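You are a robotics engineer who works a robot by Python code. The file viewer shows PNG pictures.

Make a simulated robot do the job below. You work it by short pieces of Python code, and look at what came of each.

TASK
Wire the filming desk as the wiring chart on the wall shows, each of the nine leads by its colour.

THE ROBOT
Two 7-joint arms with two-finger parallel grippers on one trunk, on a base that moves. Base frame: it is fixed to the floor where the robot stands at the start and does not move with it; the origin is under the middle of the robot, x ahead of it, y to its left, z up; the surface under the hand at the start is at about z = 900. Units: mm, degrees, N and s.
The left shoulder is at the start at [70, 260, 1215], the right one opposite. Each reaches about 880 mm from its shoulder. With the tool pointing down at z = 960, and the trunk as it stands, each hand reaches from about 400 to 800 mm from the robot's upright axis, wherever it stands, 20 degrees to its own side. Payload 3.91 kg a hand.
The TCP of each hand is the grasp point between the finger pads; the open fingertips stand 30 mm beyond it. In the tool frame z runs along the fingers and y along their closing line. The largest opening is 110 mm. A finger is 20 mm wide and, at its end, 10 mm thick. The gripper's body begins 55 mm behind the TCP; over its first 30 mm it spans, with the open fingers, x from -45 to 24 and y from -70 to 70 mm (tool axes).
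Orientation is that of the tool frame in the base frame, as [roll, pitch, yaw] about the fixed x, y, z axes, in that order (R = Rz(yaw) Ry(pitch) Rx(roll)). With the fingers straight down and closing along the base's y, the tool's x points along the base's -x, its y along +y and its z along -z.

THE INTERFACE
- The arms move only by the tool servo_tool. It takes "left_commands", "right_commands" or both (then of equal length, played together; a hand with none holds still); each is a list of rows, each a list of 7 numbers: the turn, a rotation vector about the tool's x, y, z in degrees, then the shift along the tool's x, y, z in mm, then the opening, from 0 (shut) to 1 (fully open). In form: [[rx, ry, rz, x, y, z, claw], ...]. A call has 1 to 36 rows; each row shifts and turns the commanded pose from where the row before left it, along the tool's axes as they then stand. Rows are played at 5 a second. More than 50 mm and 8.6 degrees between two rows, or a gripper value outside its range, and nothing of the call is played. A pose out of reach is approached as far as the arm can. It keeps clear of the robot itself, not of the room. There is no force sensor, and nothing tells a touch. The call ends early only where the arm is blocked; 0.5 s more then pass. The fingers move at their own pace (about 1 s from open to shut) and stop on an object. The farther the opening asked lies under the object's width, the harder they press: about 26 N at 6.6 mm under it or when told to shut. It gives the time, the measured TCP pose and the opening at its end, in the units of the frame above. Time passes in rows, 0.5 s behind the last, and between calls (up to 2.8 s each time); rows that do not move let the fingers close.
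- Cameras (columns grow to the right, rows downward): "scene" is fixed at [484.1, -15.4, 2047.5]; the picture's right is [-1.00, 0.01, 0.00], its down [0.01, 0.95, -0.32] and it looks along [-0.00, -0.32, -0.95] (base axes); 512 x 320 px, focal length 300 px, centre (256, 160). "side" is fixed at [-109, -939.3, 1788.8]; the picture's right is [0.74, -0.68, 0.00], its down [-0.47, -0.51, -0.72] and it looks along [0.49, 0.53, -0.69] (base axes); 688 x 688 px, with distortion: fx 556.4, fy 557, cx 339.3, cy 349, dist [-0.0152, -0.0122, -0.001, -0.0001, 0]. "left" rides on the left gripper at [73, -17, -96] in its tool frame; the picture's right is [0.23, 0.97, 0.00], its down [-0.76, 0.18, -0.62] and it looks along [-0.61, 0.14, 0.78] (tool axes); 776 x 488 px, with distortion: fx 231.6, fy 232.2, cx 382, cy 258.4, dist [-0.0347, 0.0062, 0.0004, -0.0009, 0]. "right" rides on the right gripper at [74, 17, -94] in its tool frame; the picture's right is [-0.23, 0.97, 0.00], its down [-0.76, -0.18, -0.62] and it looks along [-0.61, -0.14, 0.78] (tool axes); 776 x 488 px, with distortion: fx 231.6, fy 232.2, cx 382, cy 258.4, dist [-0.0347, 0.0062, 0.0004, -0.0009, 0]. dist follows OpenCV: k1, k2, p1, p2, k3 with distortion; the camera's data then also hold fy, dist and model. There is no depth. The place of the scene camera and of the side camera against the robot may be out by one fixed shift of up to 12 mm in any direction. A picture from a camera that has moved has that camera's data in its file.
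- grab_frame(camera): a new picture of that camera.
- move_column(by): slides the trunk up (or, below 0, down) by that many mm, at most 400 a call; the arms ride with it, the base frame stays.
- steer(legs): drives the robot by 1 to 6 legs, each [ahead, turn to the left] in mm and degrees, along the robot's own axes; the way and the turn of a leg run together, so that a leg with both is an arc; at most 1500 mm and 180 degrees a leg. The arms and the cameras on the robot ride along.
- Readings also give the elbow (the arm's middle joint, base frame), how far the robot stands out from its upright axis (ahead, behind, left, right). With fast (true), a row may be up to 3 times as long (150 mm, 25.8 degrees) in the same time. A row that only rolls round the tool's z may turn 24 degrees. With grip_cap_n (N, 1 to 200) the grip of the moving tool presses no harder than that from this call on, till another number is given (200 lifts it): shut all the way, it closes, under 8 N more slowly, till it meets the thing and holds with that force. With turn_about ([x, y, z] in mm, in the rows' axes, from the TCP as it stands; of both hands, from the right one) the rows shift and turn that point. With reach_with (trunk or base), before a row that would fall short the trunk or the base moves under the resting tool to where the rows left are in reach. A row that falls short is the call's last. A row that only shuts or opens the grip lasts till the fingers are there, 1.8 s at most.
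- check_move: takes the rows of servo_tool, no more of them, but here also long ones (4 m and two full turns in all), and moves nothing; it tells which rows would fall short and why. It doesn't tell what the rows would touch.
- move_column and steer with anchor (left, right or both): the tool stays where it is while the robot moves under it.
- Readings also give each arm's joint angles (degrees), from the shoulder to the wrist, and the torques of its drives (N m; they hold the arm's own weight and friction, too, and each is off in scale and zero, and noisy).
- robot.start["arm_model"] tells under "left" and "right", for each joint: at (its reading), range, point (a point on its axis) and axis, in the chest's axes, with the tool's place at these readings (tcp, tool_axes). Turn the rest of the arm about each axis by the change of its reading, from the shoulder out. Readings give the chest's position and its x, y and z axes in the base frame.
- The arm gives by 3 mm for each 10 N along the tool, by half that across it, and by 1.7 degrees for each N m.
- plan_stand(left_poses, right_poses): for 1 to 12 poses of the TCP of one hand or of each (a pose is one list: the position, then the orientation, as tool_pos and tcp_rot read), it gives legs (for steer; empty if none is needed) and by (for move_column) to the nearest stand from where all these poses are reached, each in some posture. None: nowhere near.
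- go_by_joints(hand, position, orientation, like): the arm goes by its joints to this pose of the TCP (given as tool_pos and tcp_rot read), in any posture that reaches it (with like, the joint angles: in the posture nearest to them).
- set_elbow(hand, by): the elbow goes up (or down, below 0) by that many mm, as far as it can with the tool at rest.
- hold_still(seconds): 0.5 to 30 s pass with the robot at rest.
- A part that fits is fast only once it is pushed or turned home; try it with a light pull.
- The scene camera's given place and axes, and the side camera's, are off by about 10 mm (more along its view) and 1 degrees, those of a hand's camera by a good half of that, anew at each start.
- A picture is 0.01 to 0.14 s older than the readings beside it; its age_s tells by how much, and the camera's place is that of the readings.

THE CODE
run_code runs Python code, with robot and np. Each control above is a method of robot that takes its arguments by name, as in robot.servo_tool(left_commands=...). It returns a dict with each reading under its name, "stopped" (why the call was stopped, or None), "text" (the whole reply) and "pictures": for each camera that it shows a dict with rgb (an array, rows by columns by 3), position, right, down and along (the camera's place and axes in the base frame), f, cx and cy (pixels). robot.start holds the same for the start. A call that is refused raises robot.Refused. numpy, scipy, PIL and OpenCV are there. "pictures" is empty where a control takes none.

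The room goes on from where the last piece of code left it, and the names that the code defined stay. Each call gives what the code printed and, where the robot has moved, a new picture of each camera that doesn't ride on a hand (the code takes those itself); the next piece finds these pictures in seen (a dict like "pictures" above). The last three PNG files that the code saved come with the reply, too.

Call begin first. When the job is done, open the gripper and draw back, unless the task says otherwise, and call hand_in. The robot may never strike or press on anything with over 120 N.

Request:
begin()

```text
The code runs in /workdir/runs/start0.
time: 0.0
left_tool_pos: [310.6, -59.7, 1272.0]
left_tcp_rot: [180.0, 0.0, 180.0]
left_finger_gap: 110.0
left_joint angles: [142.1, -5.4, -82.2, 98.8, -80.0, 51.1, -157.3]
left_joint torques: [13.43, 7.57, 4.52, -4.66, 0.02, -0.08, 0.09]
left_elbow: [293.9, 193.6, 1513.2]
right_tool_pos: [323.8, -416.3, 1242.8]
right_tcp_rot: [180.0, 0.1, -179.9]
right_finger_gap: 109.9
right_joint angles: [3.4, 137.9, 20.5, 125.6, -72.2, 50.4, 141.7]
right_joint torques: [6.31, 10.63, 4.73, -5.56, -0.05, -0.02, -0.09]
right_elbow: [81.1, -503.8, 1502.3]
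trunk travel left (down, up): [-725.0, 215.0]
robot x, y, heading: [0.0, -0.3, -0.1]
stands out: [378.0, 284.0, 323.0, 588.0]
chest position: [0.2, -0.8, 1214.5]
chest axes: [[1.0, 0.0, -0.0001], [0.0, 1.0, 0.0002], [0.0001, -0.0002, 1.0]]
at 0 s; pictures: scene, side
```

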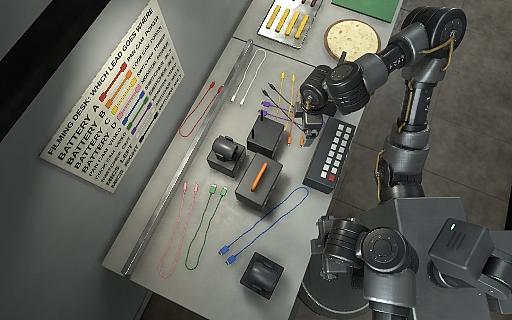

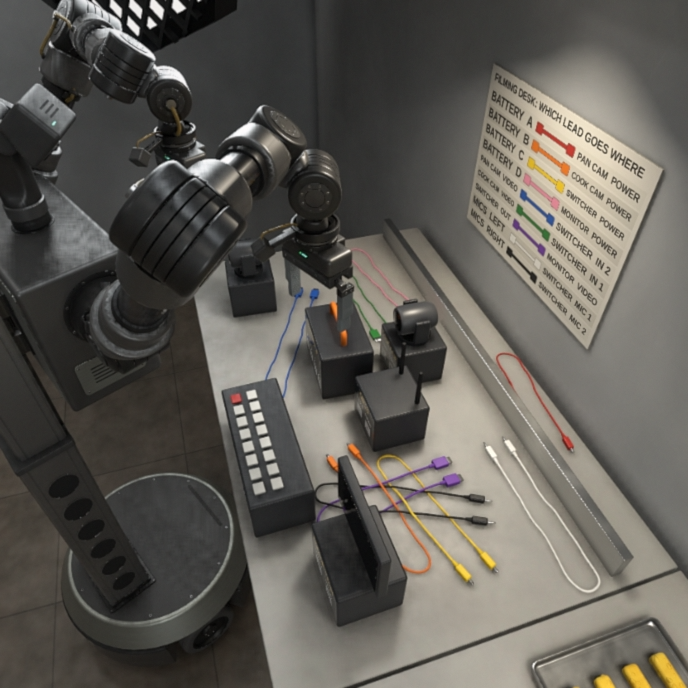

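```python
import cv2, time, json
from PIL import Image
print(time.tzname)
print(robot.start.keys())
for k,v in robot.start.items():
    if k not in('pictures','text'): print(k,v)
P={}
for c in ['scene','side','left','right']:
    r=robot.grab_frame(camera=c); P[c]=r['pictures'][c]
    print(c,{k:v for k,v in P[c].items() if k!='rgb'})
def sv(img,name,s=1):
    im=Image.fromarray(img)
    if s!=1: im=im.resize((int(im.width*s),int(im.height*s)),Image.LANCZOS)
    im.save(name)
sv(P['scene']['rgb'],'scene.png',3); sv(P['left']['rgb'],'left.png',2); sv(P['right']['rgb'],'right.png',2)
```

```text
('UTC', 'UTC')
dict_keys(['stopped', 'text', 'time', 'left_tool_pos', 'left_tcp_rot', 'left_finger_gap', 'left_joint angles', 'left_joint torques', 'left_elbow', 'right_tool_pos', 'right_tcp_rot', 'right_finger_gap', 'right_joint angles', 'right_joint torques', 'right_elbow', 'trunk travel left (down, up)', 'robot x, y, heading', 'stands out', 'chest position', 'chest axes', 'pictures', 'arm_model'])
stopped None
time 0.0
left_tool_pos [310.6, -59.7, 1272.0]
left_tcp_rot [180.0, 0.0, 180.0]
left_finger_gap 110.0
left_joint angles [142.1, -5.4, -82.2, 98.8, -80.0, 51.1, -157.3]
left_joint torques [13.43, 7.57, 4.52, -4.66, 0.02, -0.08, 0.09]
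left_elbow [293.9, 193.6, 1513.2]
right_tool_pos [323.8, -416.3, 1242.8]
right_tcp_rot [180.0, 0.1, -179.9]
right_finger_gap 109.9
right_joint angles [3.4, 137.9, 20.5, 125.6, -72.2, 50.4, 141.7]
right_joint torques [6.31, 10.63, 4.73, -5.56, -0.05, -0.02, -0.09]
right_elbow [81.1, -503.8, 1502.3]
trunk travel left (down, up) [-725.0, 215.0]
robot x, y, heading [0.0, -0.3, -0.1]
stands out [378.0, 284.0, 323.0, 588.0]
chest position [0.2, -0.8, 1214.5]
chest axes [[1.0, 0.0, -0.0001], [0.0, 1.0, 0.0002], [0.0001, -0.0002, 1.0]]
arm_model {'left': {'at': [142.09, -5.38, -82.19, 98.77, -79.96, 51.09, -157.27], 'range': [[-66.0, 170.0], [-23.0, 147.0], [-147.0, 147.0], [2.0, 144.0], [-84.0, 84.0], [-115.0, 115.0], [-172.0, 172.0]], 'point': [[69.9, 188.1, 0.0], [69.9, 260.4, 0.0], [139.3, 249.8, 89.2], [296.2, 194.4, 297.6], [254.9, -36.0, 296.3], [310.5, -59.3, 247.6], [310.5, -59.3, 192.6]], 'axis': [[0.0, -1.0, 0.0002], [-0.789, 0.0001, 0.6144], [-0.6117, 0.0936, -0.7856], [0.7739, -0.1354, -0.6187], [-0.5795, 0.2429, -0.7779], [0.3866, 0.9223, 0.0], [0.0003, -0.0002, 1.0]], 'slides': [False, False, False, False, False, False, False], 'tcp': [310.5, -59.3, 57.6], 'tool_axes': [[-1.0, 0.0002, 0.0003], [0.0002, 1.0, 0.0002], [-0.0003, 0.0002, -1.0]]}, 'right': {'at': [3.35, 137.85, 20.48, 125.56, -72.17, 50.4, 141.74], 'range': [[-66.0, 170.0], [-23.0, 147.0], [-147.0, 147.0], [2.0, 144.0], [-84.0, 84.0], [-115.0, 115.0], [-172.0, 172.0]], 'point': [[69.9, -187.5, 0.1], [69.9, -259.9, 0.1], [64.9, -336.0, 84.2], [82.0, -505.7, 289.2], [277.3, -378.4, 267.8], [324.2, -415.4, 218.4], [324.2, -415.4, 163.4]], 'axis': [[0.0, -1.0, 0.0002], [-0.9983, 0.0, -0.0586], [-0.0435, -0.6709, 0.7403], [-0.3862, 0.6947, 0.6068], [0.5005, -0.3948, 0.7705], [0.6194, 0.7851, -0.0001], [-0.0002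, 0.0, -1.0]], 'slides': [False, False, False, False, False, False, False], 'tcp': [324.2, -415.4, 28.4], 'tool_axes': [[-1.0, 0.0002, 0.0002], [0.0002, 1.0, 0.0], [-0.0002, 0.0, -1.0]]}}
scene {'position': array([ 484.1,  -15.4, 2047.5]), 'right': array([-0.9999,  0.0143,  0.    ]), 'down': array([ 0.0135,  0.9473, -0.32  ]), 'along': array([-0.0046, -0.3199, -0.9474]), 'f': 300.1, 'cx': 256.0, 'cy': 160.0, 'age_s': 0.093}
side {'position': array([-109. , -939.3, 1788.8]), 'right': array([ 0.7366, -0.6764,  0.    ]), 'down': array([-0.4663, -0.5079, -0.7243]), 'along': array([ 0.4899,  0.5335, -0.6895]), 'f': 556.4, 'cx': 339.3, 'cy': 349.0, 'fy': 557.0, 'dist': array([-0.0152, -0.0122, -0.001 , -0.0001,  0.    ]), 'model': 'radial', 'age_s': 0.092}
left {'position': array([ 237. ,  -78.5, 1369.3]), 'right': array([-2.265e-01,  9.740e-01,  9.000e-04]), 'down': array([0.7625, 0.1767, 0.6225]), 'along': array([ 0.6062,  0.1417, -0.7826]), 'f': 231.6, 'cx': 382.0, 'cy': 258.4, 'fy': 232.2, 'dist': array([-0.0347,  0.0062,  0.0004, -0.0009,  0.    ]), 'model': 'radial', 'age_s': 0.103}
right {'position': array([ 250.4, -398.7, 1336.1]), 'right': array([0.2282, 0.9736, 0.0014]), 'down': array([ 0.7612, -0.1792,  0.6232]), 'along': array([ 0.6071, -0.1411, -0.7821]), 'f': 231.6, 'cx': 382.0, 'cy': 258.4, 'fy': 232.2, 'dist': array([-0.0347,  0.0062,  0.0004, -0.0009,  0.    ]), 'model': 'radial', 'age_s': 0.096}
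at 0 s; pictures: scene.png, left.png, right.png
```

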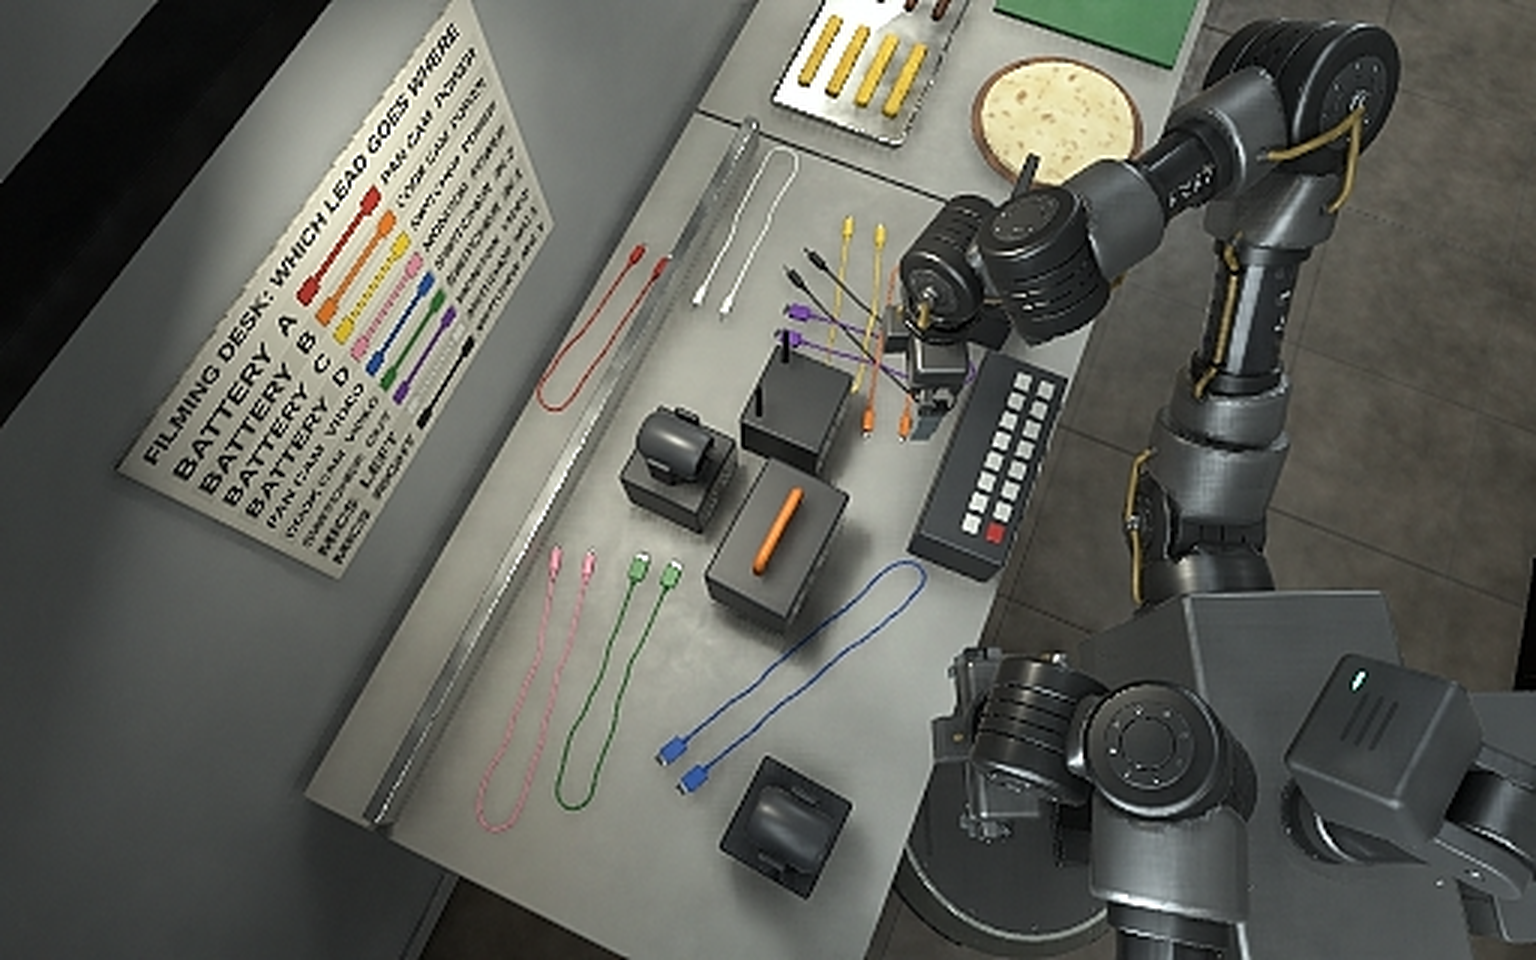

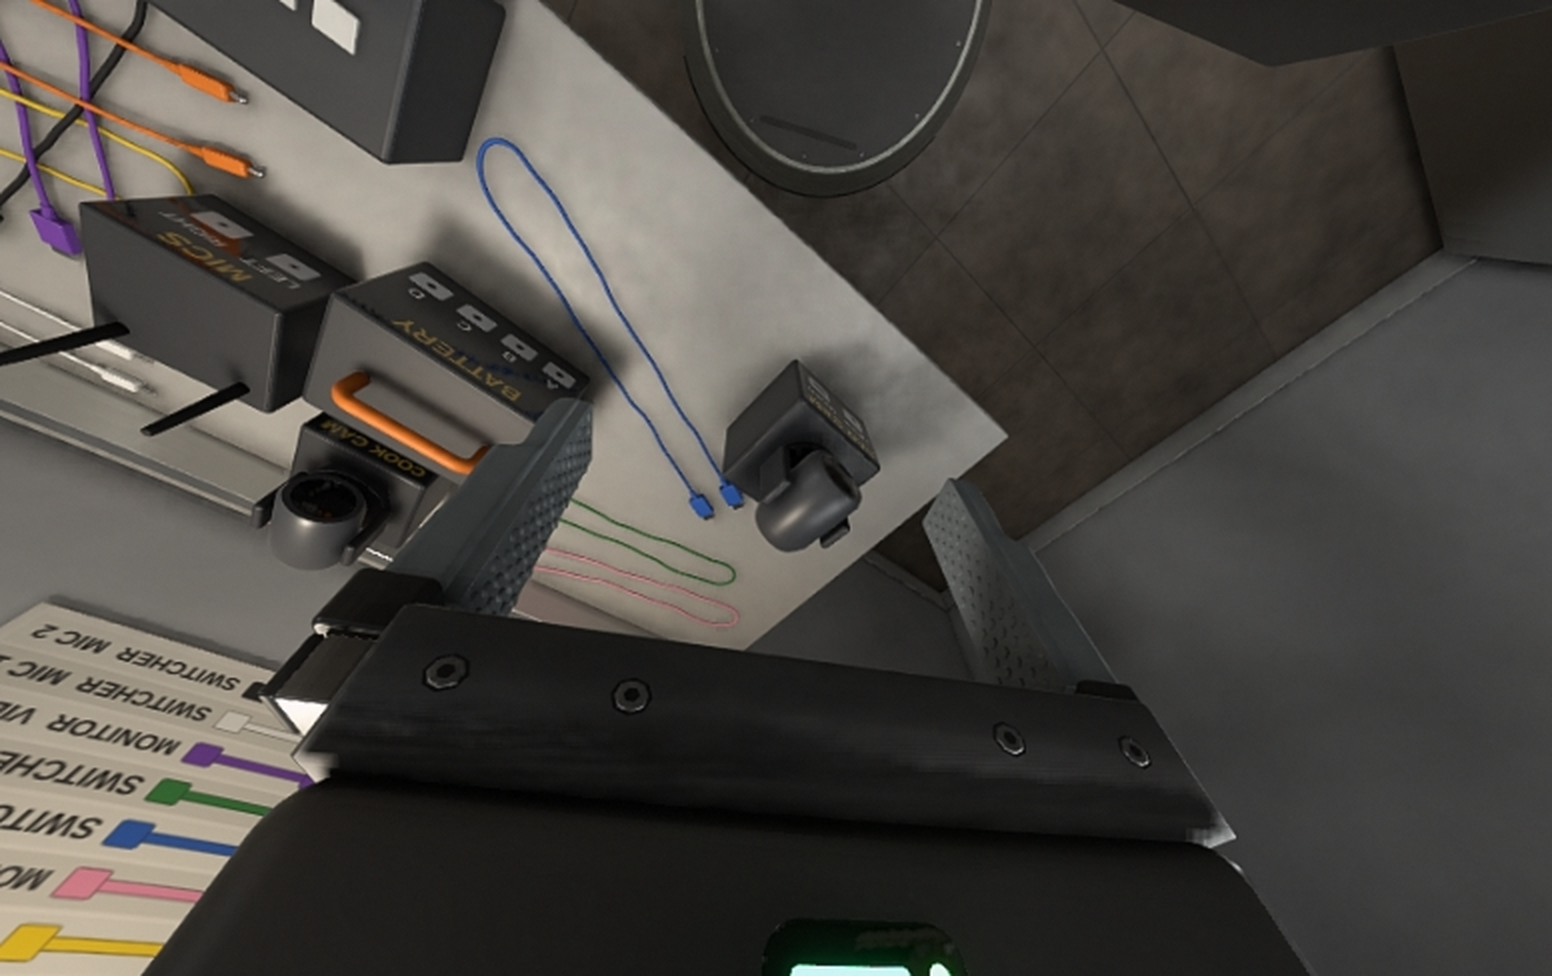

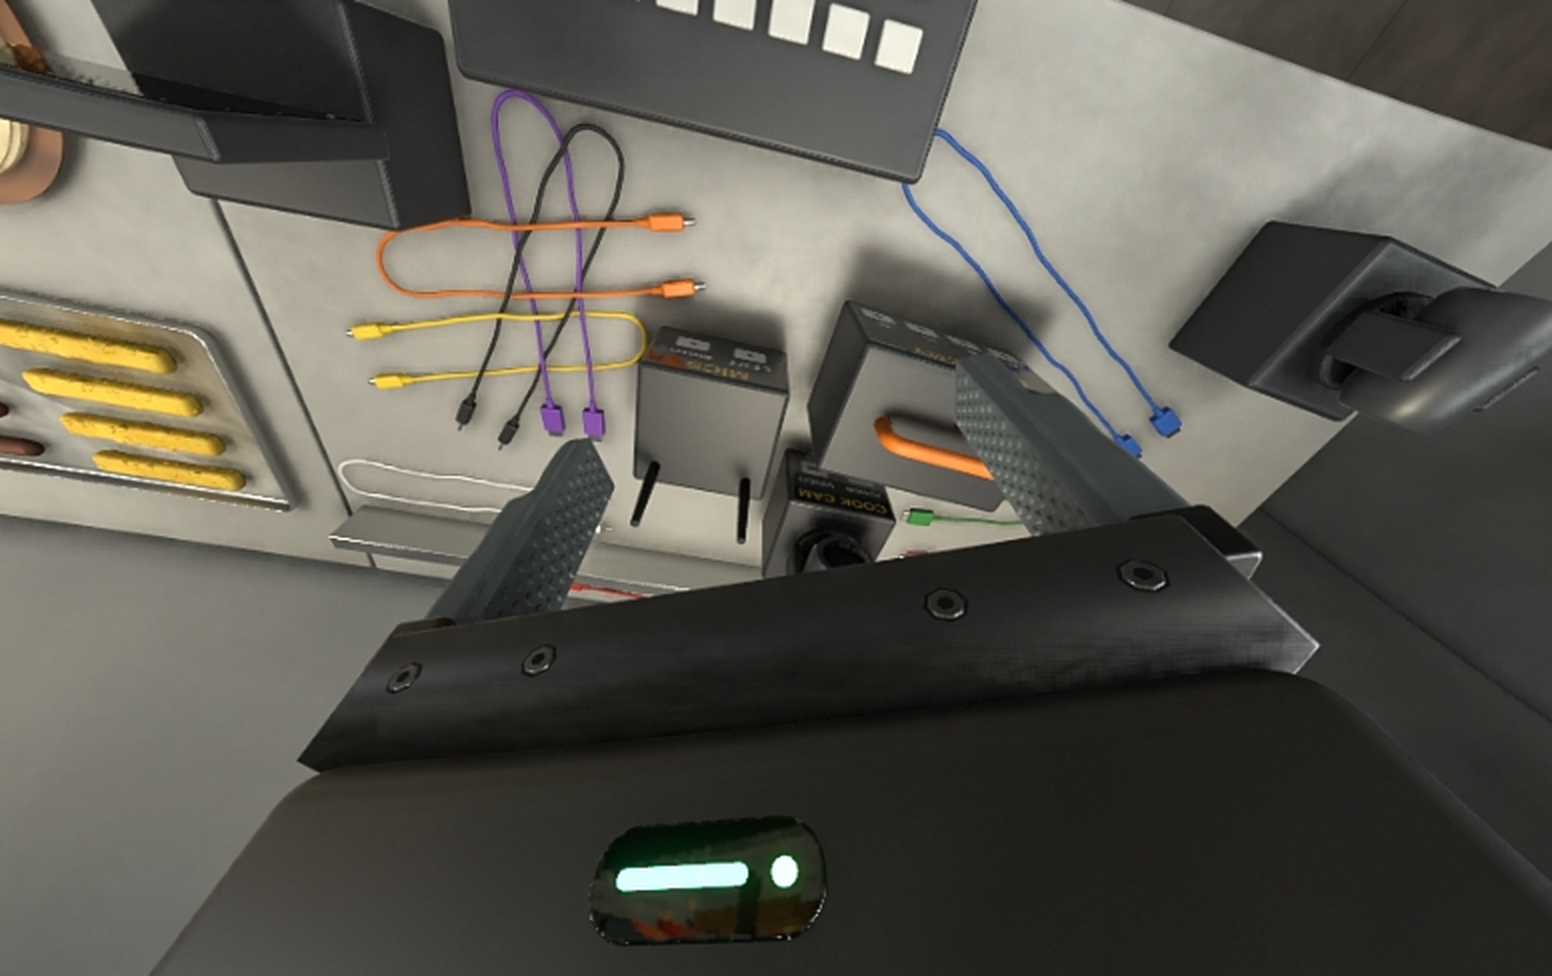

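```python
s=P['side']['rgb']
# rectify chart
src=np.float32([[495,63],[664,170],[588,349],[463,216]])
dst=np.float32([[0,0],[1200,0],[1200,900],[0,900]])
H=cv2.getPerspectiveTransform(src,dst)
sv(cv2.warpPerspective(s,H,(1200,900),flags=cv2.INTER_CUBIC),'chart.png')
sv(s[200:660,190:660],'sidez.png',3)
```

```text
at 0 s; pictures: chart.png, sidez.png
```

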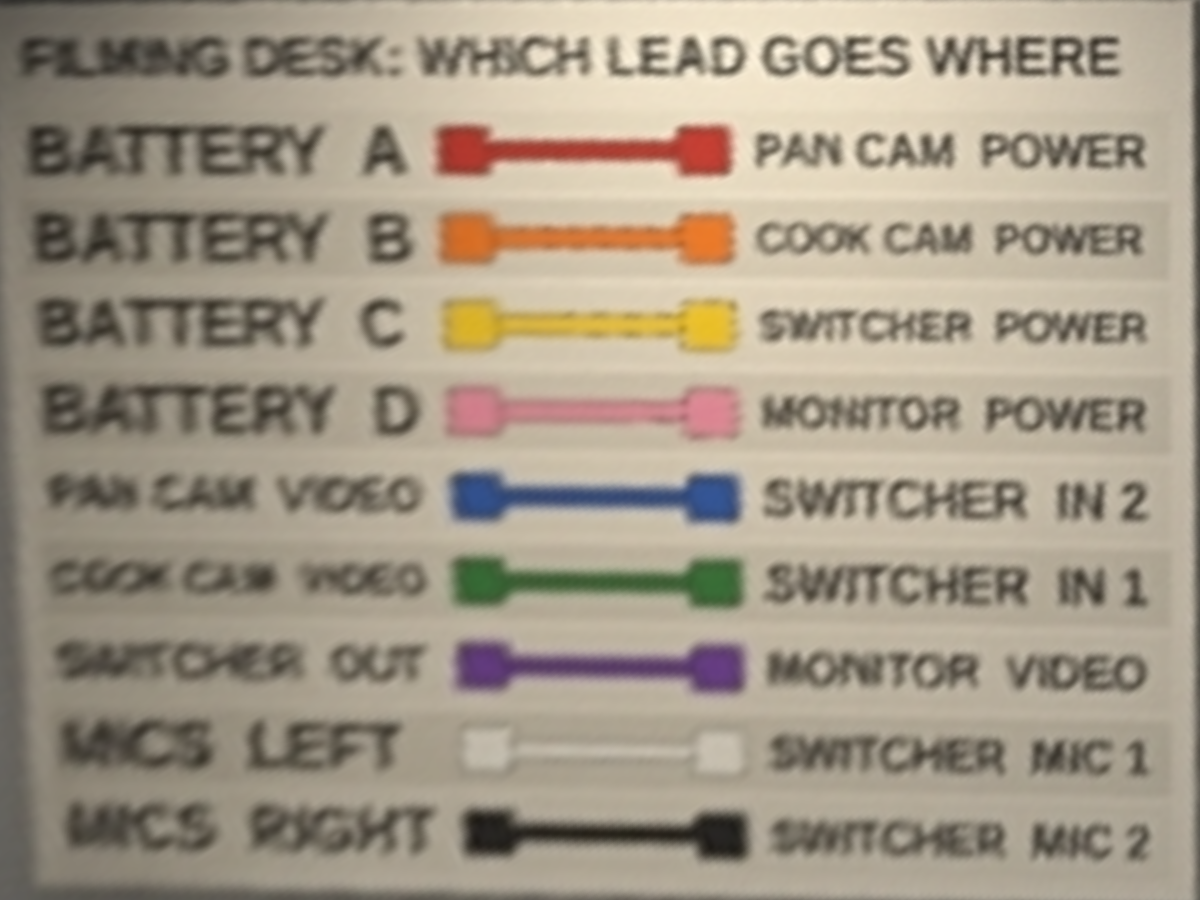

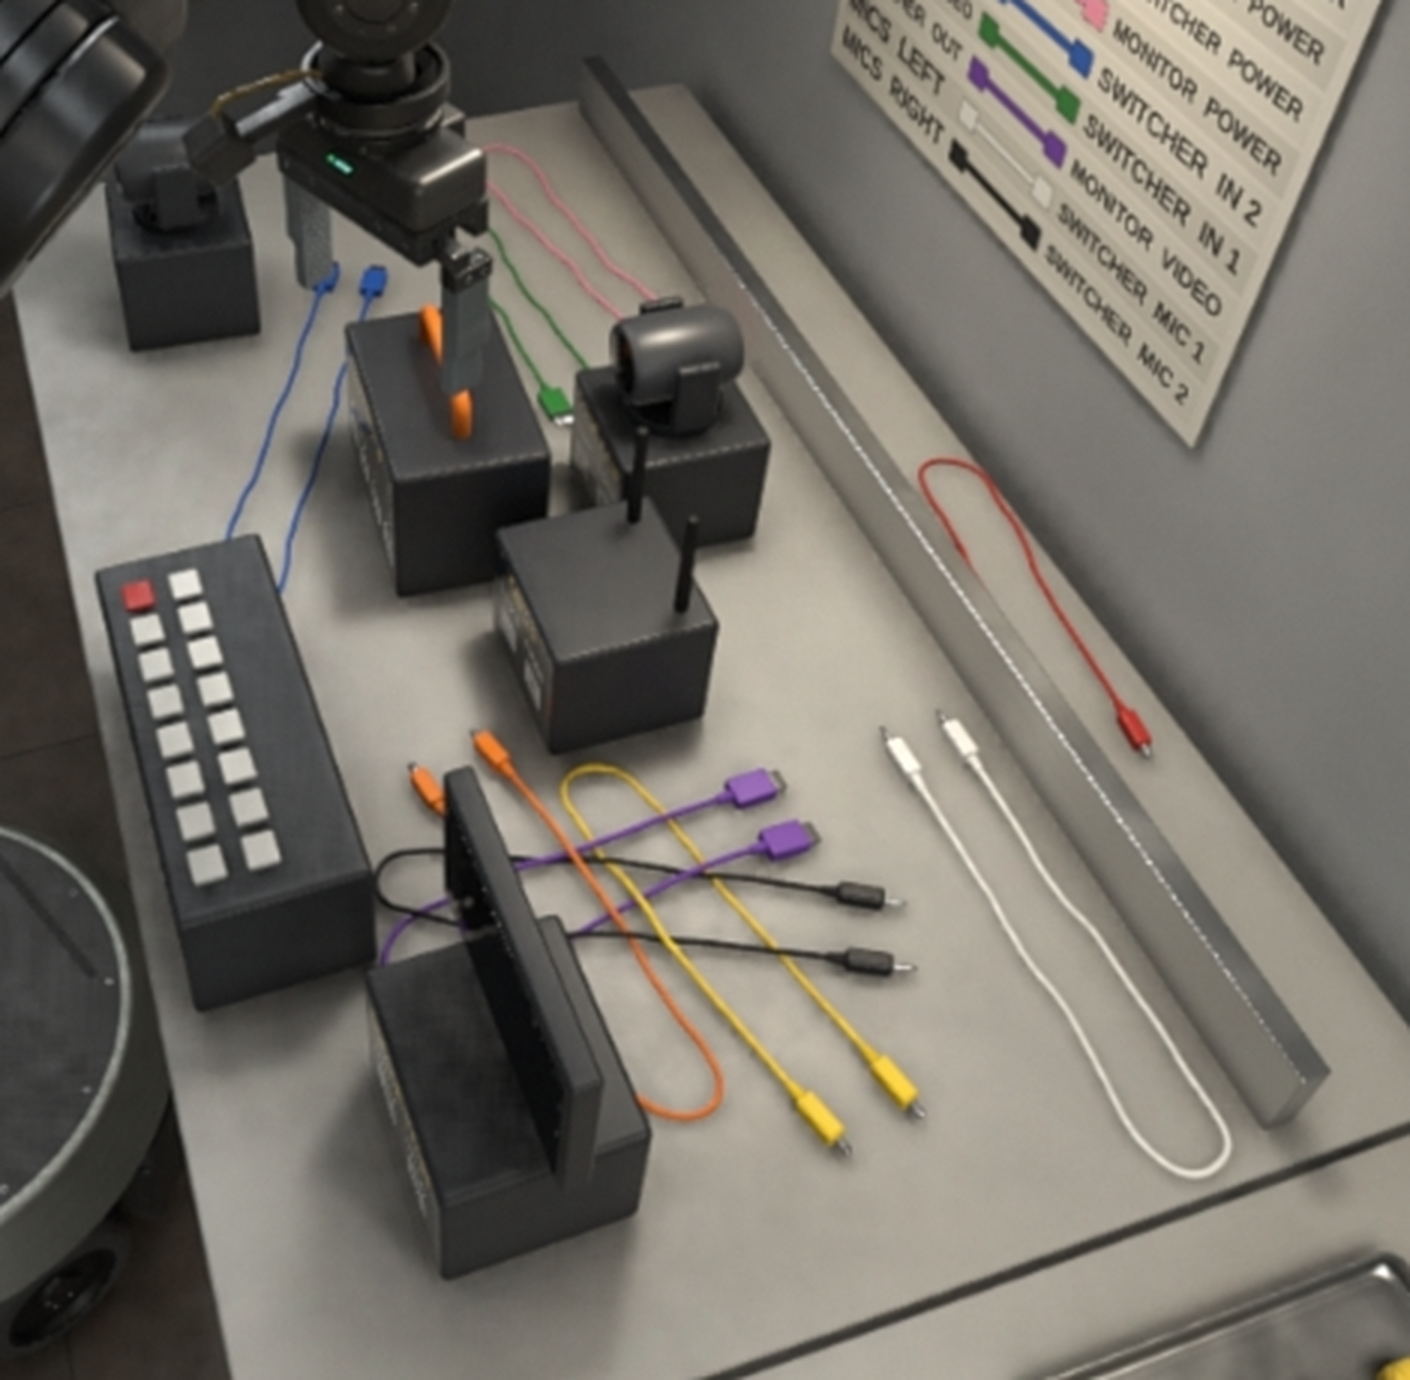

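```python
lib = r'''
import numpy as np, cv2, pickle, os
from PIL import Image, ImageDraw
from scipy.spatial.transform import Rotation as Rot
def sv(img,name,s=1):
    im=Image.fromarray(img)
    if s!=1: im=im.resize((int(im.width*s),int(im.height*s)),Image.LANCZOS)
    im.save(name)
def camR(p): return np.array([p['right'],p['down'],p['along']],float)
def camK(p): return np.array([[p['f'],0,p['cx']],[0,p.get('fy',p['f']),p['cy']],[0,0,1.]])
def camD(p): return np.array(p.get('dist',[0,0,0,0,0]),float)
def proj(p,X):
    X=np.asarray(X,float); sh=X.shape[:-1]; X=X.reshape(-1,3)
    c=(X-p['position'])@camR(p).T
    z=np.where(c[:,2]>1e-3,c[:,2],np.nan)
    x=c[:,0]/z; y=c[:,1]/z
    k1,k2,p1,p2,k3=camD(p); r2=x*x+y*y
    f=1+k1*r2+k2*r2*r2+k3*r2**3
    xd=x*f+2*p1*x*y+p2*(r2+2*x*x); yd=y*f+p1*(r2+2*y*y)+2*p2*x*y
    xd=np.where(r2>6,np.nan,xd)
    K=camK(p)
    return np.stack([K[0,0]*xd+K[0,2],K[1,1]*yd+K[1,2]],-1).reshape(sh+(2,))
def ray(p,uv):
    n=cv2.undistortPointsIter(np.array([[uv]],float),camK(p),camD(p),None,None,(3,50,1e-9))[0,0]
    d=camR(p).T@np.array([n[0],n[1],1.]); return d/np.linalg.norm(d)
def onz(p,uv,z):
    d=ray(p,uv); o=np.array(p['position']); return o+d*(z-o[2])/d[2]
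def onplane(p,uv,q,n):
    d=ray(p,uv); o=np.array(p['position']); return o+d*np.dot(np.array(q)-o,n)/np.dot(d,n)
def tri(obs):
    A=np.zeros((3,3));b=np.zeros(3)
    for p,uv in obs:
        d=ray(p,uv);M=np.eye(3)-np.outer(d,d);A+=M;b+=M@p['position']
    X=np.linalg.solve(A,b)
    return X,[np.round(proj(p,X)-np.array(uv),1).tolist() for p,uv in obs]
def warp(p,o,ex,ey,w,h,s):
    # picture of the plane: pixel (i,j) = o + ex*i/s + ey*j/s
    i,j=np.meshgrid(np.arange(int(w*s)),np.arange(int(h*s)))
    X=np.array(o,float)+i[...,None]/s*np.array(ex,float)+j[...,None]/s*np.array(ey,float)
    uv=np.nan_to_num(proj(p,X),nan=-100).astype(np.float32)
    return cv2.remap(p['rgb'],uv[...,0],uv[...,1],cv2.INTER_CUBIC)
'''
open('lib.py','w').write(lib); exec(lib)
P0=P
# table corner etc
print('table far-left corner', tri([(P['scene'],(305/3,797/3)),(P['side'],(190+685/3,200+87/3))]))
print('red plug', tri([(P['scene'],(636/3,255/3)),(P['side'],(190+1133/3,200+728/3))]))
print('yellow plug', tri([(P['scene'],(880/3,236/3)),(P['side'],(190+820/3,200+1118/3)),(P['right'],(366/2,331/2))]))
print('blue plug', tri([(P['scene'],(673/3,750/3)),(P['side'],(190+373/3,200+280/3)),(P['left'],(702/2,505/2))]))
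print('red button', tri([(P['scene'],(995/3,532/3)),(P['side'],(190+138/3,200+595/3))]))
for uv in [(1205,0),(1075,355),(985,620),(900,850),(865,955)]:
    print('edge',onz(P['scene'],np.array(uv)/3,900))
for uv in [(540,0),(1008,436),(748,648)]:
    print('edge L',onz(P['left'],np.array(uv)/2,900))
a=warp(P['scene'],[1200,400,900],[0,-1,0],[-1,0,0],1500,1300,0.8)
sv(a,'top.png')
```

```text
table far-left corner (array([1054.73018323,  -13.64019071,  887.78341832]), [[-2.0, -1.4], [-2.8, 1.0]])
red plug (array([ 668.39894387, -754.14856709,  903.19466987]), [[-0.3, -0.3], [-0.9, 0.3]])
yellow plug (array([ 301.71412255, -779.78334872,  908.04951697]), [[1.5, -0.6], [-3.4, 2.9], [5.1, 6.9]])
blue plug (array([600.14129632, -65.74200949, 908.51083322]), [[-0.3, -2.7], [-1.9, 2.0], [3.1, 2.8]])
red button (array([ 211.50841458, -299.35242347, 1006.18721913]), [[-1.0, -0.5], [-2.1, 0.2]])
edge [ -250.29569973 -1223.8018487    900.        ]
edge [  42.57412071 -582.87750119  900.        ]
edge [ 203.87980788 -210.04597425  900.        ]
edge [329.18547953  60.65858603 900.        ]
edge [375.94448561 171.12035525 900.        ]
edge L [ 185.81170599 -250.70312414  900.        ]
edge L [421.7956097  252.97304835 900.        ]
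edge L [879.37156763  43.85289898 900.        ]
at 0 s; pictures: top.png
```

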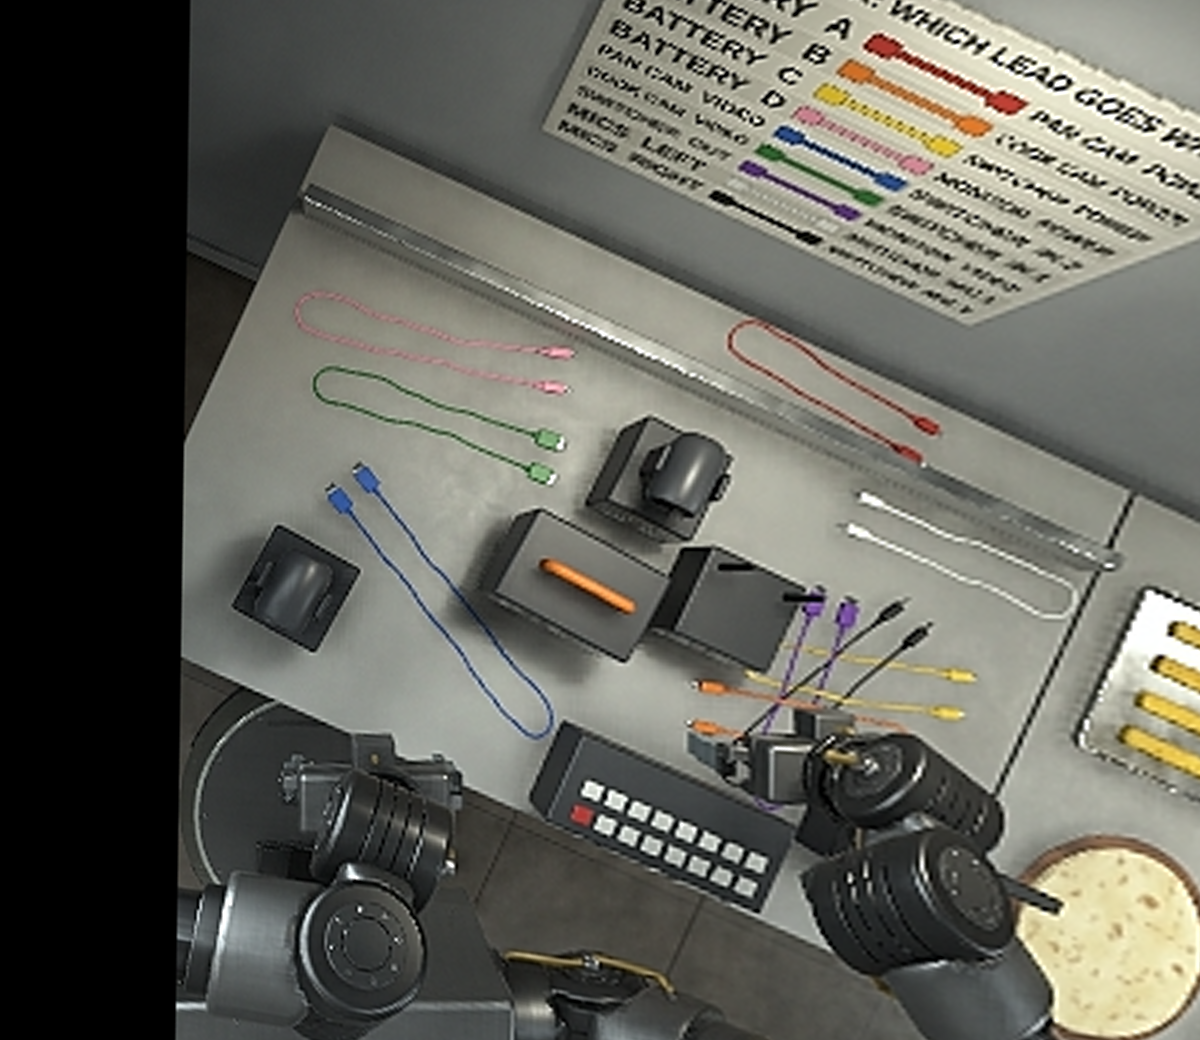

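```python
lib2 = r'''
TH=np.radians(-24.3)
RD=np.array([[np.cos(TH),-np.sin(TH),0],[np.sin(TH),np.cos(TH),0],[0,0,1]])  # desk->base
def b2d(X): return np.asarray(X,float)@RD
def d2b(X): return np.asarray(X,float)@RD.T
def rpy2R(r): return Rot.from_euler('xyz',r,degrees=True).as_matrix()
def R2rpy(R): return Rot.from_matrix(R).as_euler('xyz',degrees=True)
def Rz(a): return Rot.from_euler('z',a,degrees=True).as_matrix()
def Ry(a): return Rot.from_euler('y',a,degrees=True).as_matrix()
def Rx(a): return Rot.from_euler('x',a,degrees=True).as_matrix()
RDOWN=np.diag([-1.,1,-1])
def ori(yaw=0,tilt=0,roll=0):
    # desk frame; tilt>0: fingers point forward (along yaw) and down
    return Rz(yaw)@Rx(roll)@Ry(-tilt)@RDOWN
def upd(r):
    for k,v in r.items():
        if k not in('pictures',): S[k]=v
    return r
def pose(h):
    return b2d(S[h+'_tool_pos']), RD.T@rpy2R(S[h+'_tcp_rot'])
def ytr(R):
    M=R@RDOWN
    a=Rot.from_matrix(M).as_euler('ZXY',degrees=True)
    return np.array([a[0],-a[2],a[1]])
def st():
    for h in('left','right'):
        p,R=pose(h); print(h,np.round(p,1),'ytr',np.round(ytr(R),1),'gap',S[h+'_finger_gap'],'q',S[h+'_joint angles'],'elb',np.round(b2d(S[h+'_elbow'])))
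    b=S['robot x, y, heading']; print('base',np.round(b2d([b[0],b[1],0])[:2]),round(b[2]-np.degrees(TH),1),'chest z',S['chest position'][2],'t',S['time'],S['stopped'])
def mkrows(p0,R0,way,step=40,astep=7.5):
    rows=[];p=p0.copy();R=R0.copy()
    for w in way:
        p1,R1,g=w[:3]; p1=np.array(p1,float)
        stp=w[3] if len(w)>3 else step
        rv=Rot.from_matrix(R.T@R1).as_rotvec()
        n=max(1,int(np.ceil(np.linalg.norm(p1-p)/stp-1e-6)),int(np.ceil(np.degrees(np.linalg.norm(rv))/astep)))
        dp=(p1-p)/n
        for i in range(n):
            rows.append(list(np.degrees(rv/n))+list(R.T@dp)+[float(g)])
            R=R@Rot.from_rotvec(rv/n).as_matrix(); p=p+dp
    return [[float(x) for x in r] for r in rows]
def grab(c):
    r=robot.grab_frame(camera=c); p=dict(r['pictures'][c])
    for k in ('position','right','down','along'): p[k]=b2d(p[k])
    p['cam']=c
    if c in('left','right'):
        p['tcp']=pose(c); p['gap']=S[c+'_finger_gap']
    p['id']=len(PICS); p['t']=S['time']; PICS.append(p)
    return p
def todesk(p):
    p=dict(p)
    for k in ('position','right','down','along'): p[k]=b2d(p[k])
    return p
def up(p): return np.ascontiguousarray(p['rgb'][::-1,::-1])
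'''
open('lib2.py','w').write(lib2); exec(lib2)
S={}; PICS=[]; upd(robot.start); G={'left':1.0,'right':1.0}
st()
r=upd(robot.steer(legs=[[0,-24.2],[-150,0]])); print(r['text']); st()
```

```text
left [ 307.6   73.4 1272. ] ytr [24.3  0.   0. ] gap 110.0 q [142.1, -5.4, -82.2, 98.8, -80.0, 51.1, -157.3] elb [ 188.  297. 1513.]
right [ 466.4 -246.2 1242.8] ytr [24.4  0.1  0. ] gap 109.9 q [3.4, 137.9, 20.5, 125.6, -72.2, 50.4, 141.7] elb [ 281. -426. 1502.]
base [ 0. -0.] 24.2 chest z 1214.5 t 0.0 None
time: 3.4
left_tool_pos: [120.5, -120.5, 1272.1]
left_tcp_rot: [179.9, 0.0, 155.6]
left_finger_gap: 110.0
left_joint angles: [142.1, -5.4, -82.2, 98.8, -80.0, 51.1, -157.3]
left_joint torques: [13.29, 7.28, 4.68, -4.57, 0.02, 0.02, 0.06]
left_elbow: [209.9, 117.4, 1512.0]
right_tool_pos: [-13.9, -450.4, 1242.3]
right_tcp_rot: [-179.9, -0.1, 155.6]
right_finger_gap: 109.9
right_joint angles: [3.3, 137.9, 20.5, 125.5, -72.2, 50.5, 141.7]
right_joint torques: [6.05, 10.66, 4.8, -5.71, -0.05, 0.07, -0.14]
right_elbow: [-270.5, -433.9, 1503.4]
trunk travel left (down, up): [-725.0, 215.0]
robot x, y, heading: [-137.8, 65.5, -24.3]
stands out: [380.0, 284.0, 323.0, 588.0]
chest position: [-138.4, 61.6, 1215.4]
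chest axes: [[0.911, -0.4123, -0.0013], [0.4123, 0.911, 0.0003], [0.001, -0.0008, 1.0]]
left [ 159.4  -60.2 1272.1] ytr [-0.1 -0.   0.1] gap 110.0 q [142.1, -5.4, -82.2, 98.8, -80.0, 51.1, -157.3] elb [ 143.  193. 1512.]
right [ 172.7 -416.2 1242.3] ytr [-0.1 -0.1 -0.1] gap 109.9 q [3.3, 137.9, 20.5, 125.5, -72.2, 50.5, 141.7] elb [ -68. -507. 1503.]
base [-153.    3.] 0.0 chest z 1215.4 t 3.4 None
at 3 s; pictures: scene, side
```

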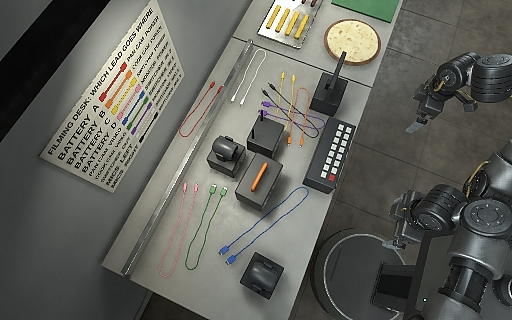

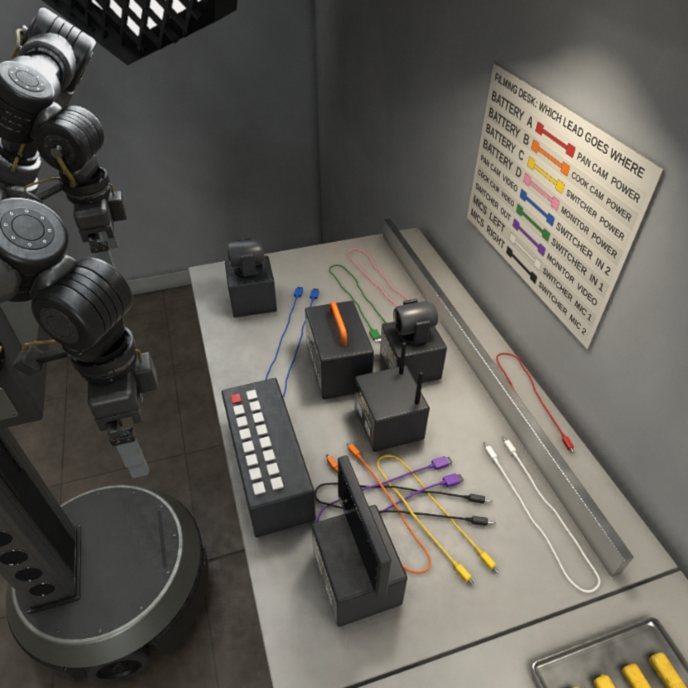

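```python
lib3 = r'''
AM=robot.start['arm_model']
def fk(h,q,full=False):
    m=AM[h]; R=np.eye(3); t=np.zeros(3); pts=[];axs=[]
    for i in range(7):
        a=np.array(m['axis'][i]);a=a/np.linalg.norm(a); p=np.array(m['point'][i])
        pts.append(R@p+t); axs.append(R@a)
        Ri=Rot.from_rotvec(a*np.radians(q[i]-m['at'][i])).as_matrix()
        t=t+R@(p-Ri@p); R=R@Ri
    P_=R@np.array(m['tcp'])+t; RR=R@np.array(m['tool_axes']).T
    return (P_,RR,np.array(pts),np.array(axs)) if full else (P_,RR)
def chest():
    b=S['robot x, y, heading']
    return b2d(S['chest position']), RD.T@Rz(b[2])
def ik(h,p,R,q0,ch=None,it=100):
    cp,cR=ch if ch is not None else chest()
    pt=cR.T@(np.array(p,float)-cp); Rt=cR.T@R
    q=np.array(q0,float); rg=np.array(AM[h]['range']); lo=rg[:,0]+3; hi=rg[:,1]-3
    for k in range(it):
        P_,RR,pts,axs=fk(h,q,True)
        e=np.r_[(pt-P_)/300,Rot.from_matrix(Rt@RR.T).as_rotvec()]
        if np.linalg.norm(e)<1e-3: return q,True
        J=np.r_[np.cross(axs,P_-pts).T/300,axs.T]
        act=np.ones(7)
        for _ in range(3):
            Ja=J*act
            dq=Ja.T@np.linalg.solve(Ja@Ja.T+0.002*np.eye(6),e)
            bad=((q<=lo+1e-6)&(dq<0))|((q>=hi-1e-6)&(dq>0))
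            if not bad.any(): break
            act[bad]=0
        m=np.abs(dq).max()
        if m>0.3: dq*=0.3/m
        q=np.clip(q+np.degrees(dq),lo,hi)
    return q,False
def margin(h,q):
    rg=np.array(AM[h]['range']); return np.minimum(q-rg[:,0],rg[:,1]-q).min()
def iks(h,p,R,ch=None,n=30,seed=0):
    rng=np.random.default_rng(seed); rg=np.array(AM[h]['range']); out=[]
    cp,cR=ch if ch is not None else chest()
    for k in range(n):
        q,ok=ik(h,p,R,rng.uniform(rg[:,0]*.8,rg[:,1]*.8),ch,60)
        if ok: out.append((margin(h,q),q,cp+cR@fk(h,q,True)[2][3]))
    out.sort(key=lambda x:-x[0]); return out
def mv(h,way,step=40,astep=7.5,frm=None,quiet=False,**kw):
    if not isinstance(way,list): way=[way]
    p0,R0=frm if frm is not None else CMD[h]
    W=[];Rl=R0;g=G[h];pl=p0
    for w in way:
        pl=pl if w[0] is None else np.array(w[0],float)
        Rl=Rl if (len(w)<2 or w[1] is None) else w[1]
        g=g if (len(w)<3 or w[2] is None) else w[2]
        W.append((pl,Rl,g)+tuple(w[3:]))
    rows=mkrows(p0,R0,W,step,astep)
    for i in range(0,len(rows),36):
        r=upd(robot.servo_tool(**{h+'_commands':rows[i:i+36]},**kw))
        if r['stopped']:
            print('STOPPED',r['stopped']); CMD[h]=pose(h); G[h]=rows[i][6]; return False
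    G[h]=g; CMD[h]=(pl,Rl)
    p,R=pose(h); e=p-pl; a=np.degrees(Rot.from_matrix(R@Rl.T).as_rotvec())
    if not quiet or np.linalg.norm(e)>3: print(h,'at',np.round(p,1),'err',np.round(e,1),np.round(a,1),'gap',S[h+'_finger_gap'])
    return True
def sync():
    for h in('left','right'): CMD[h]=pose(h)
def chk(h,way):
    p0,R0=CMD[h]
    rows=mkrows(p0,R0,[(w[0],w[1],G[h]) for w in way],1000,170)
    return robot.check_move(**{h+'_commands':rows})['text']
'''
open('lib3.py','w').write(lib3); exec(lib3)
CMD={}; sync()
for h in('left','right'):
    P_,R_=fk(h,S[h+'_joint angles']); cp,cR=chest(); print(cp+cR@P_,pose(h)[0])
print(chk('right',[([190,-300,1050],ori(0,20))]))
for o in iks('right',[190,-300,1050],ori(0,20))[:8]: print(np.round(o[0]),np.round(o[1]),np.round(o[2]))
print()
for o in iks('left',[300,200,1050],ori(0,20))[:8]: print(np.round(o[0]),np.round(o[1]),np.round(o[2]))
```

```text
[ 158.934226    -59.91948464 1272.82214844] [ 159.41157505  -60.23661462 1272.1       ]
[ 172.68538342 -416.05756132 1243.98829006] [ 172.67756157 -416.21608538 1242.3       ]
right hand would fall short: row 1 (row 1: joint 2, 4 at its end (1 is at the shoulder); short by 121.0 mm and 11.0 degrees; the last pose is in reach with the trunk moved by -250.0 mm; with reach_with the robot looks for a place from which the rows are in reach)

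4.0 [ 115.   31. -103.  137.  -80.   -4. -165.] [ 230.  427. 1354.]
3.0 [ 140.   15. -144.  136.  -38.   -6. -167.] [ 173.  340. 1485.]
at 3 s; pictures: scene, side
```

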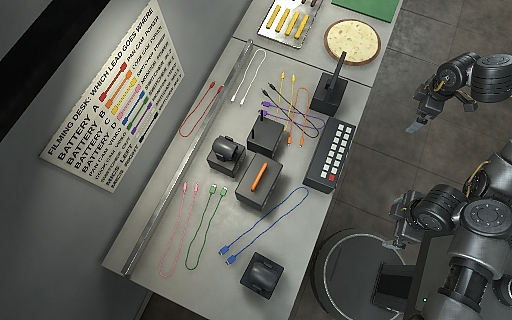

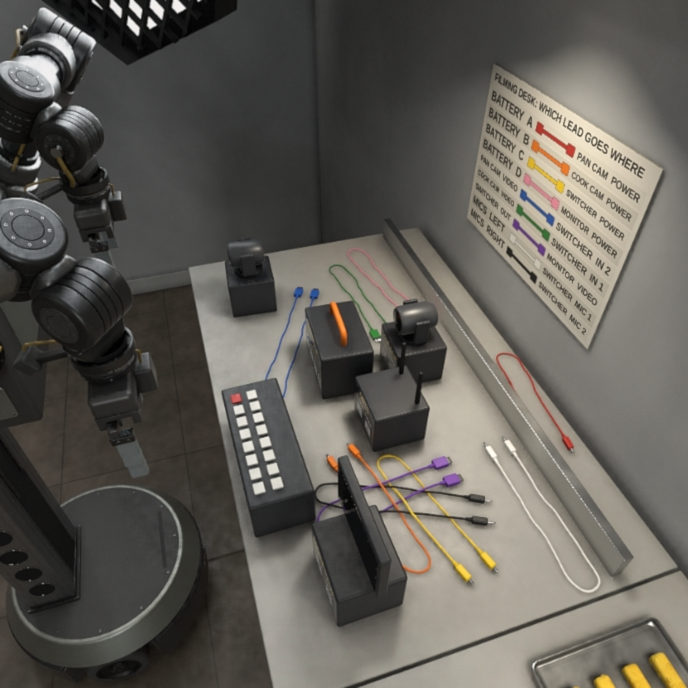

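```python
lib4 = r'''
def rodv(a,th):
    K=np.array([[0,-a[2],a[1]],[a[2],0,-a[0]],[-a[1],a[0],0]])
    return np.eye(3)+np.sin(th)[:,None,None]*K+(1-np.cos(th))[:,None,None]*(K@K)
def fkv(h,Q):
    m=AM[h];N=len(Q);R=np.tile(np.eye(3),(N,1,1));t=np.zeros((N,3));pts=[];axs=[]
    for i in range(7):
        a=np.array(m['axis'][i]);a=a/np.linalg.norm(a);p=np.array(m['point'][i])
        pts.append(R@p+t);axs.append(R@a)
        Ri=rodv(a,np.radians(Q[:,i]-m['at'][i]))
        t=t+np.einsum('nij,nj->ni',R,p-Ri@p);R=R@Ri
    return R@np.array(m['tcp'])+t,R@np.array(m['tool_axes']).T,np.stack(pts,1),np.stack(axs,1)
def ikv(h,pt,Rt,Q,it=60,cen=0.0):
    rg=np.array(AM[h]['range']);lo=rg[:,0]+1;hi=rg[:,1]-1;Q=Q.copy()
    for k in range(it):
        P_,RR,pts,axs=fkv(h,Q)
        e=np.c_[(pt-P_)/300,Rot.from_matrix(Rt@RR.transpose(0,2,1)).as_rotvec()]
        J=np.concatenate([np.cross(axs,P_[:,None]-pts)/300,axs],2).transpose(0,2,1)
        w=np.clip(np.minimum(Q-lo,hi-Q)/10,0.15,1)
        Jw=J*w[:,None,:]
        Ji=Jw.transpose(0,2,1)@np.linalg.inv(Jw@J.transpose(0,2,1)+0.001*np.eye(6))
        dq=np.einsum('nij,nj->ni',Ji,e)
        if cen and k<it-10:
            g=cen*(np.exp(-(Q-lo)/15)-np.exp(-(hi-Q)/15))
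            dq+=g-np.einsum('nij,nj->ni',Ji@J,g)
        m=np.abs(dq).max(1,keepdims=True);dq*=np.minimum(1,0.35/(m+1e-9))
        Q=np.clip(Q+np.degrees(dq),lo,hi)
    ok=np.linalg.norm(e,axis=1)<5e-3
    mg=np.minimum(Q-rg[:,0],rg[:,1]-Q).min(1)
    return Q,np.where(ok,mg,-1),pts
def iks(h,p,R,ch=None,n=40,seed=0):
    cp,cR=ch if ch is not None else chest()
    rng=np.random.default_rng(seed); rg=np.array(AM[h]['range'])
    Q=rng.uniform(rg[:,0]*.8,rg[:,1]*.8,(n,7))
    Q,mg,pts=ikv(h,np.tile(cR.T@(np.array(p,float)-cp),(n,1)),np.tile(cR.T@R,(n,1,1)),Q,70,0.2)
    out=[]
    for i in np.argsort(-mg):
        if mg[i]>0 and all(np.abs(Q[i]-o[1]).max()>15 for o in out): out.append((mg[i],Q[i],cp+cR@pts[i,3]))
    return out
def piks(h,p,R,ch=None,k=4):
    for o in iks(h,p,R,ch)[:k]: print('  ',np.round(o[0]),np.round(o[1]),'elb',np.round(o[2]))
'''
open('lib4.py','w').write(lib4); exec(lib4)
t0=time.time()
xs=np.arange(300,951,100); zs=np.arange(100,-501,-100)
rng=np.random.default_rng(0); rg=np.array(AM['right']['range'])
for tilt in (0,20,40):
  for y in (-300,0):
    n=16
    pt=np.array([[x,y,z] for z in zs for x in xs for k in range(n)],float)
    Q,mg,pts=ikv('right',pt,np.tile(ori(0,tilt),(len(pt),1,1)),rng.uniform(rg[:,0]*.8,rg[:,1]*.8,(len(pt),7)),60,0.2)
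    print('tilt',tilt,'y',y,'x',xs); 
    for z,row in zip(zs,mg.reshape(len(zs),len(xs),n).max(2)): print('  z',z,np.round(row).astype(int))
print(time.time()-t0)
```

```text
tilt 0 y -300 x [300 400 500 600 700 800 900]
  z 100 [ 4  2  9 -1 -1 -1 -1]
  z 0 [-1  8 10 10 -1 -1 -1]
  z -100 [-1 -1 13 12 -1 -1 -1]
  z -200 [-1 -1 13 15  7 -1 -1]
  z -300 [-1  1 -1 18 13 -1 -1]
  z -400 [ 4 10 20 21 24 -1 -1]
  z -500 [15  7 23 24 -1 -1 -1]
tilt 0 y 0 x [300 400 500 600 700 800 900]
  z 100 [12  8  9 -1 -1 -1 -1]
  z 0 [ 1 14  8 -1 -1 -1 -1]
  z -100 [16 18  8 10  2 -1 -1]
  z -200 [13 19  7 12  3 -1 -1]
  z -300 [11 17  6 13  2 -1 -1]
  z -400 [12 10  5 10 -1 -1 -1]
  z -500 [13 10 14  9 -1 -1 -1]
tilt 20 y -300 x [300 400 500 600 700 800 900]
  z 100 [-1  6 10 11 -1 -1 -1]
  z 0 [-1 -1 10 14 14 15 -1]
  z -100 [-1 -1  5 16 18 22 -1]
  z -200 [-1 -1  4 19 20 29 -1]
  z -300 [-1  2 10  2 23 28 -1]
  z -400 [-1  8 23 29 29 -1 -1]
  z -500 [17 29 26 38 38 -1 -1]
tilt 20 y 0 x [300 400 500 600 700 800 900]
  z 100 [ 9  9  6  9  3 -1 -1]
  z 0 [15 21  8  7 -1 -1 -1]
  z -100 [-1 -1 -1  4  7 -1 -1]
  z -200 [-1 13 13  4 11 -1 -1]
  z -300 [-1 10 -1  7 11 -1 -1]
  z -400 [-1 10 12 14 12 -1 -1]
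  z -500 [15 22 22 20 -1 -1 -1]
tilt 40 y -300 x [300 400 500 600 700 800 900]
  z 100 [-1 -1  8 14 17 22 -1]
  z 0 [-1 -1 -1 15 20 21 -1]
  z -100 [-1 -1 -1 13 22 29 -1]
  z -200 [-1 -1  5 18 24 32 -1]
  z -300 [-1 -1 13 31 27 41 -1]
  z -400 [-1 10 25 43 44 38 -1]
  z -500 [19 27 39 57 54 -1 -1]
tilt 40 y 0 x [300 400 500 600 700 800 900]
  z 100 [-1 10  7  4 10 -1 -1]
  z 0 [ 1 -1 16 -1 12  7 -1]
  z -100 [-1 -1 15  8 12 10 -1]
  z -200 [-1  1 10  8 14 13 -1]
  z -300 [-1 -1  7 19 22 11 -1]
  z -400 [-1 10 22 28 23 -1 -1]
  z -500 [12 24 33 28 16 -1 -1]
3.7864835262298584
at 3 s; pictures: none, as the robot has not moved
```

```python
print(chk('right',[([350,-300,1330],ori(30,40))]))
piks('right',[350,-300,1330],ori(30,40))
for p,o in [([350,-260,950],ori(0,20)),([550,-260,950],ori(0,0)),([250,-300,950],ori(0,20)),([400,-500,950],ori(0,20)),([400,-100,950],ori(0,20))]:
    print(p);piks('right',p,o,(np.array([-153,3,1430.]),np.eye(3)))
```

```text
every row is in reach
   16.0 [-17. 131.  51. 113. -54.  27. 131.] elb [  13. -530. 1466.]
   14.0 [ 150.   53. -108.  111.  -70.   24.  128.] elb [  51. -545. 1430.]
   8.0 [162. -13. 128. 111.  72.  23. 160.] elb [  50. -200. 1566.]
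   1.0 [ 169.   45. -140.  113.  -45.   29.  133.] elb [  -5. -516. 1486.]
[350, -260, 950]
   30.0 [ 64.  40. -99. 101. -54. -40. 140.] elb [ 192. -478. 1290.]
   25.0 [  7.   2.  -9. 103.  33. -89. -24.] elb [  -8. -263. 1058.]
   23.0 [ 55.  41. -83. 100. -61. -44. 135.] elb [ 169. -481. 1255.]
   23.0 [  5.  -0.   1. 104.  -1. -89.  -0.] elb [ -18. -256. 1056.]
[550, -260, 950]
[250, -300, 950]
   26.0 [ 47.  53. -84. 118. -57. -52. 137.] elb [ 104. -539. 1258.]
   26.0 [ 57.  52. -99. 118. -51. -51. 140.] elb [ 129. -536. 1285.]
   24.0 [ -7.   3.  -4. 118.  41. -91. -36.] elb [-100. -276. 1051.]
   21.0 [ -8.  -2.   5. 119.  20. -91. -26.] elb [-107. -244. 1051.]
[400, -500, 950]
   45.0 [ 64.  58. -97.  76. -39. -12. 105.] elb [ 120. -560. 1326.]
   38.0 [ 53.  58. -77.  75. -46. -17.  97.] elb [ 103. -560. 1297.]
   32.0 [ 24.  10.  42.  75. -46. -83.   3.] elb [  87. -345. 1102.]
   30.0 [ 40.  55. -52.  73. -54. -24.  88.] elb [  85. -551. 1259.]
[400, -100, 950]
   25.0 [ 23.   2. -23.  85. -45. -86.  68.] elb [  91. -259. 1093.]
   24.0 [ 20.   1. -25.  87. -23. -87.  48.] elb [  73. -253. 1084.]
   24.0 [ 19.   1. -29.  88.   3. -87.  26.] elb [  64. -245. 1080.]
   22.0 [ 19.  -1. -32.  88.  22. -87.  10.] elb [  64. -236. 1081.]
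at 3 s; pictures: scene, side
```

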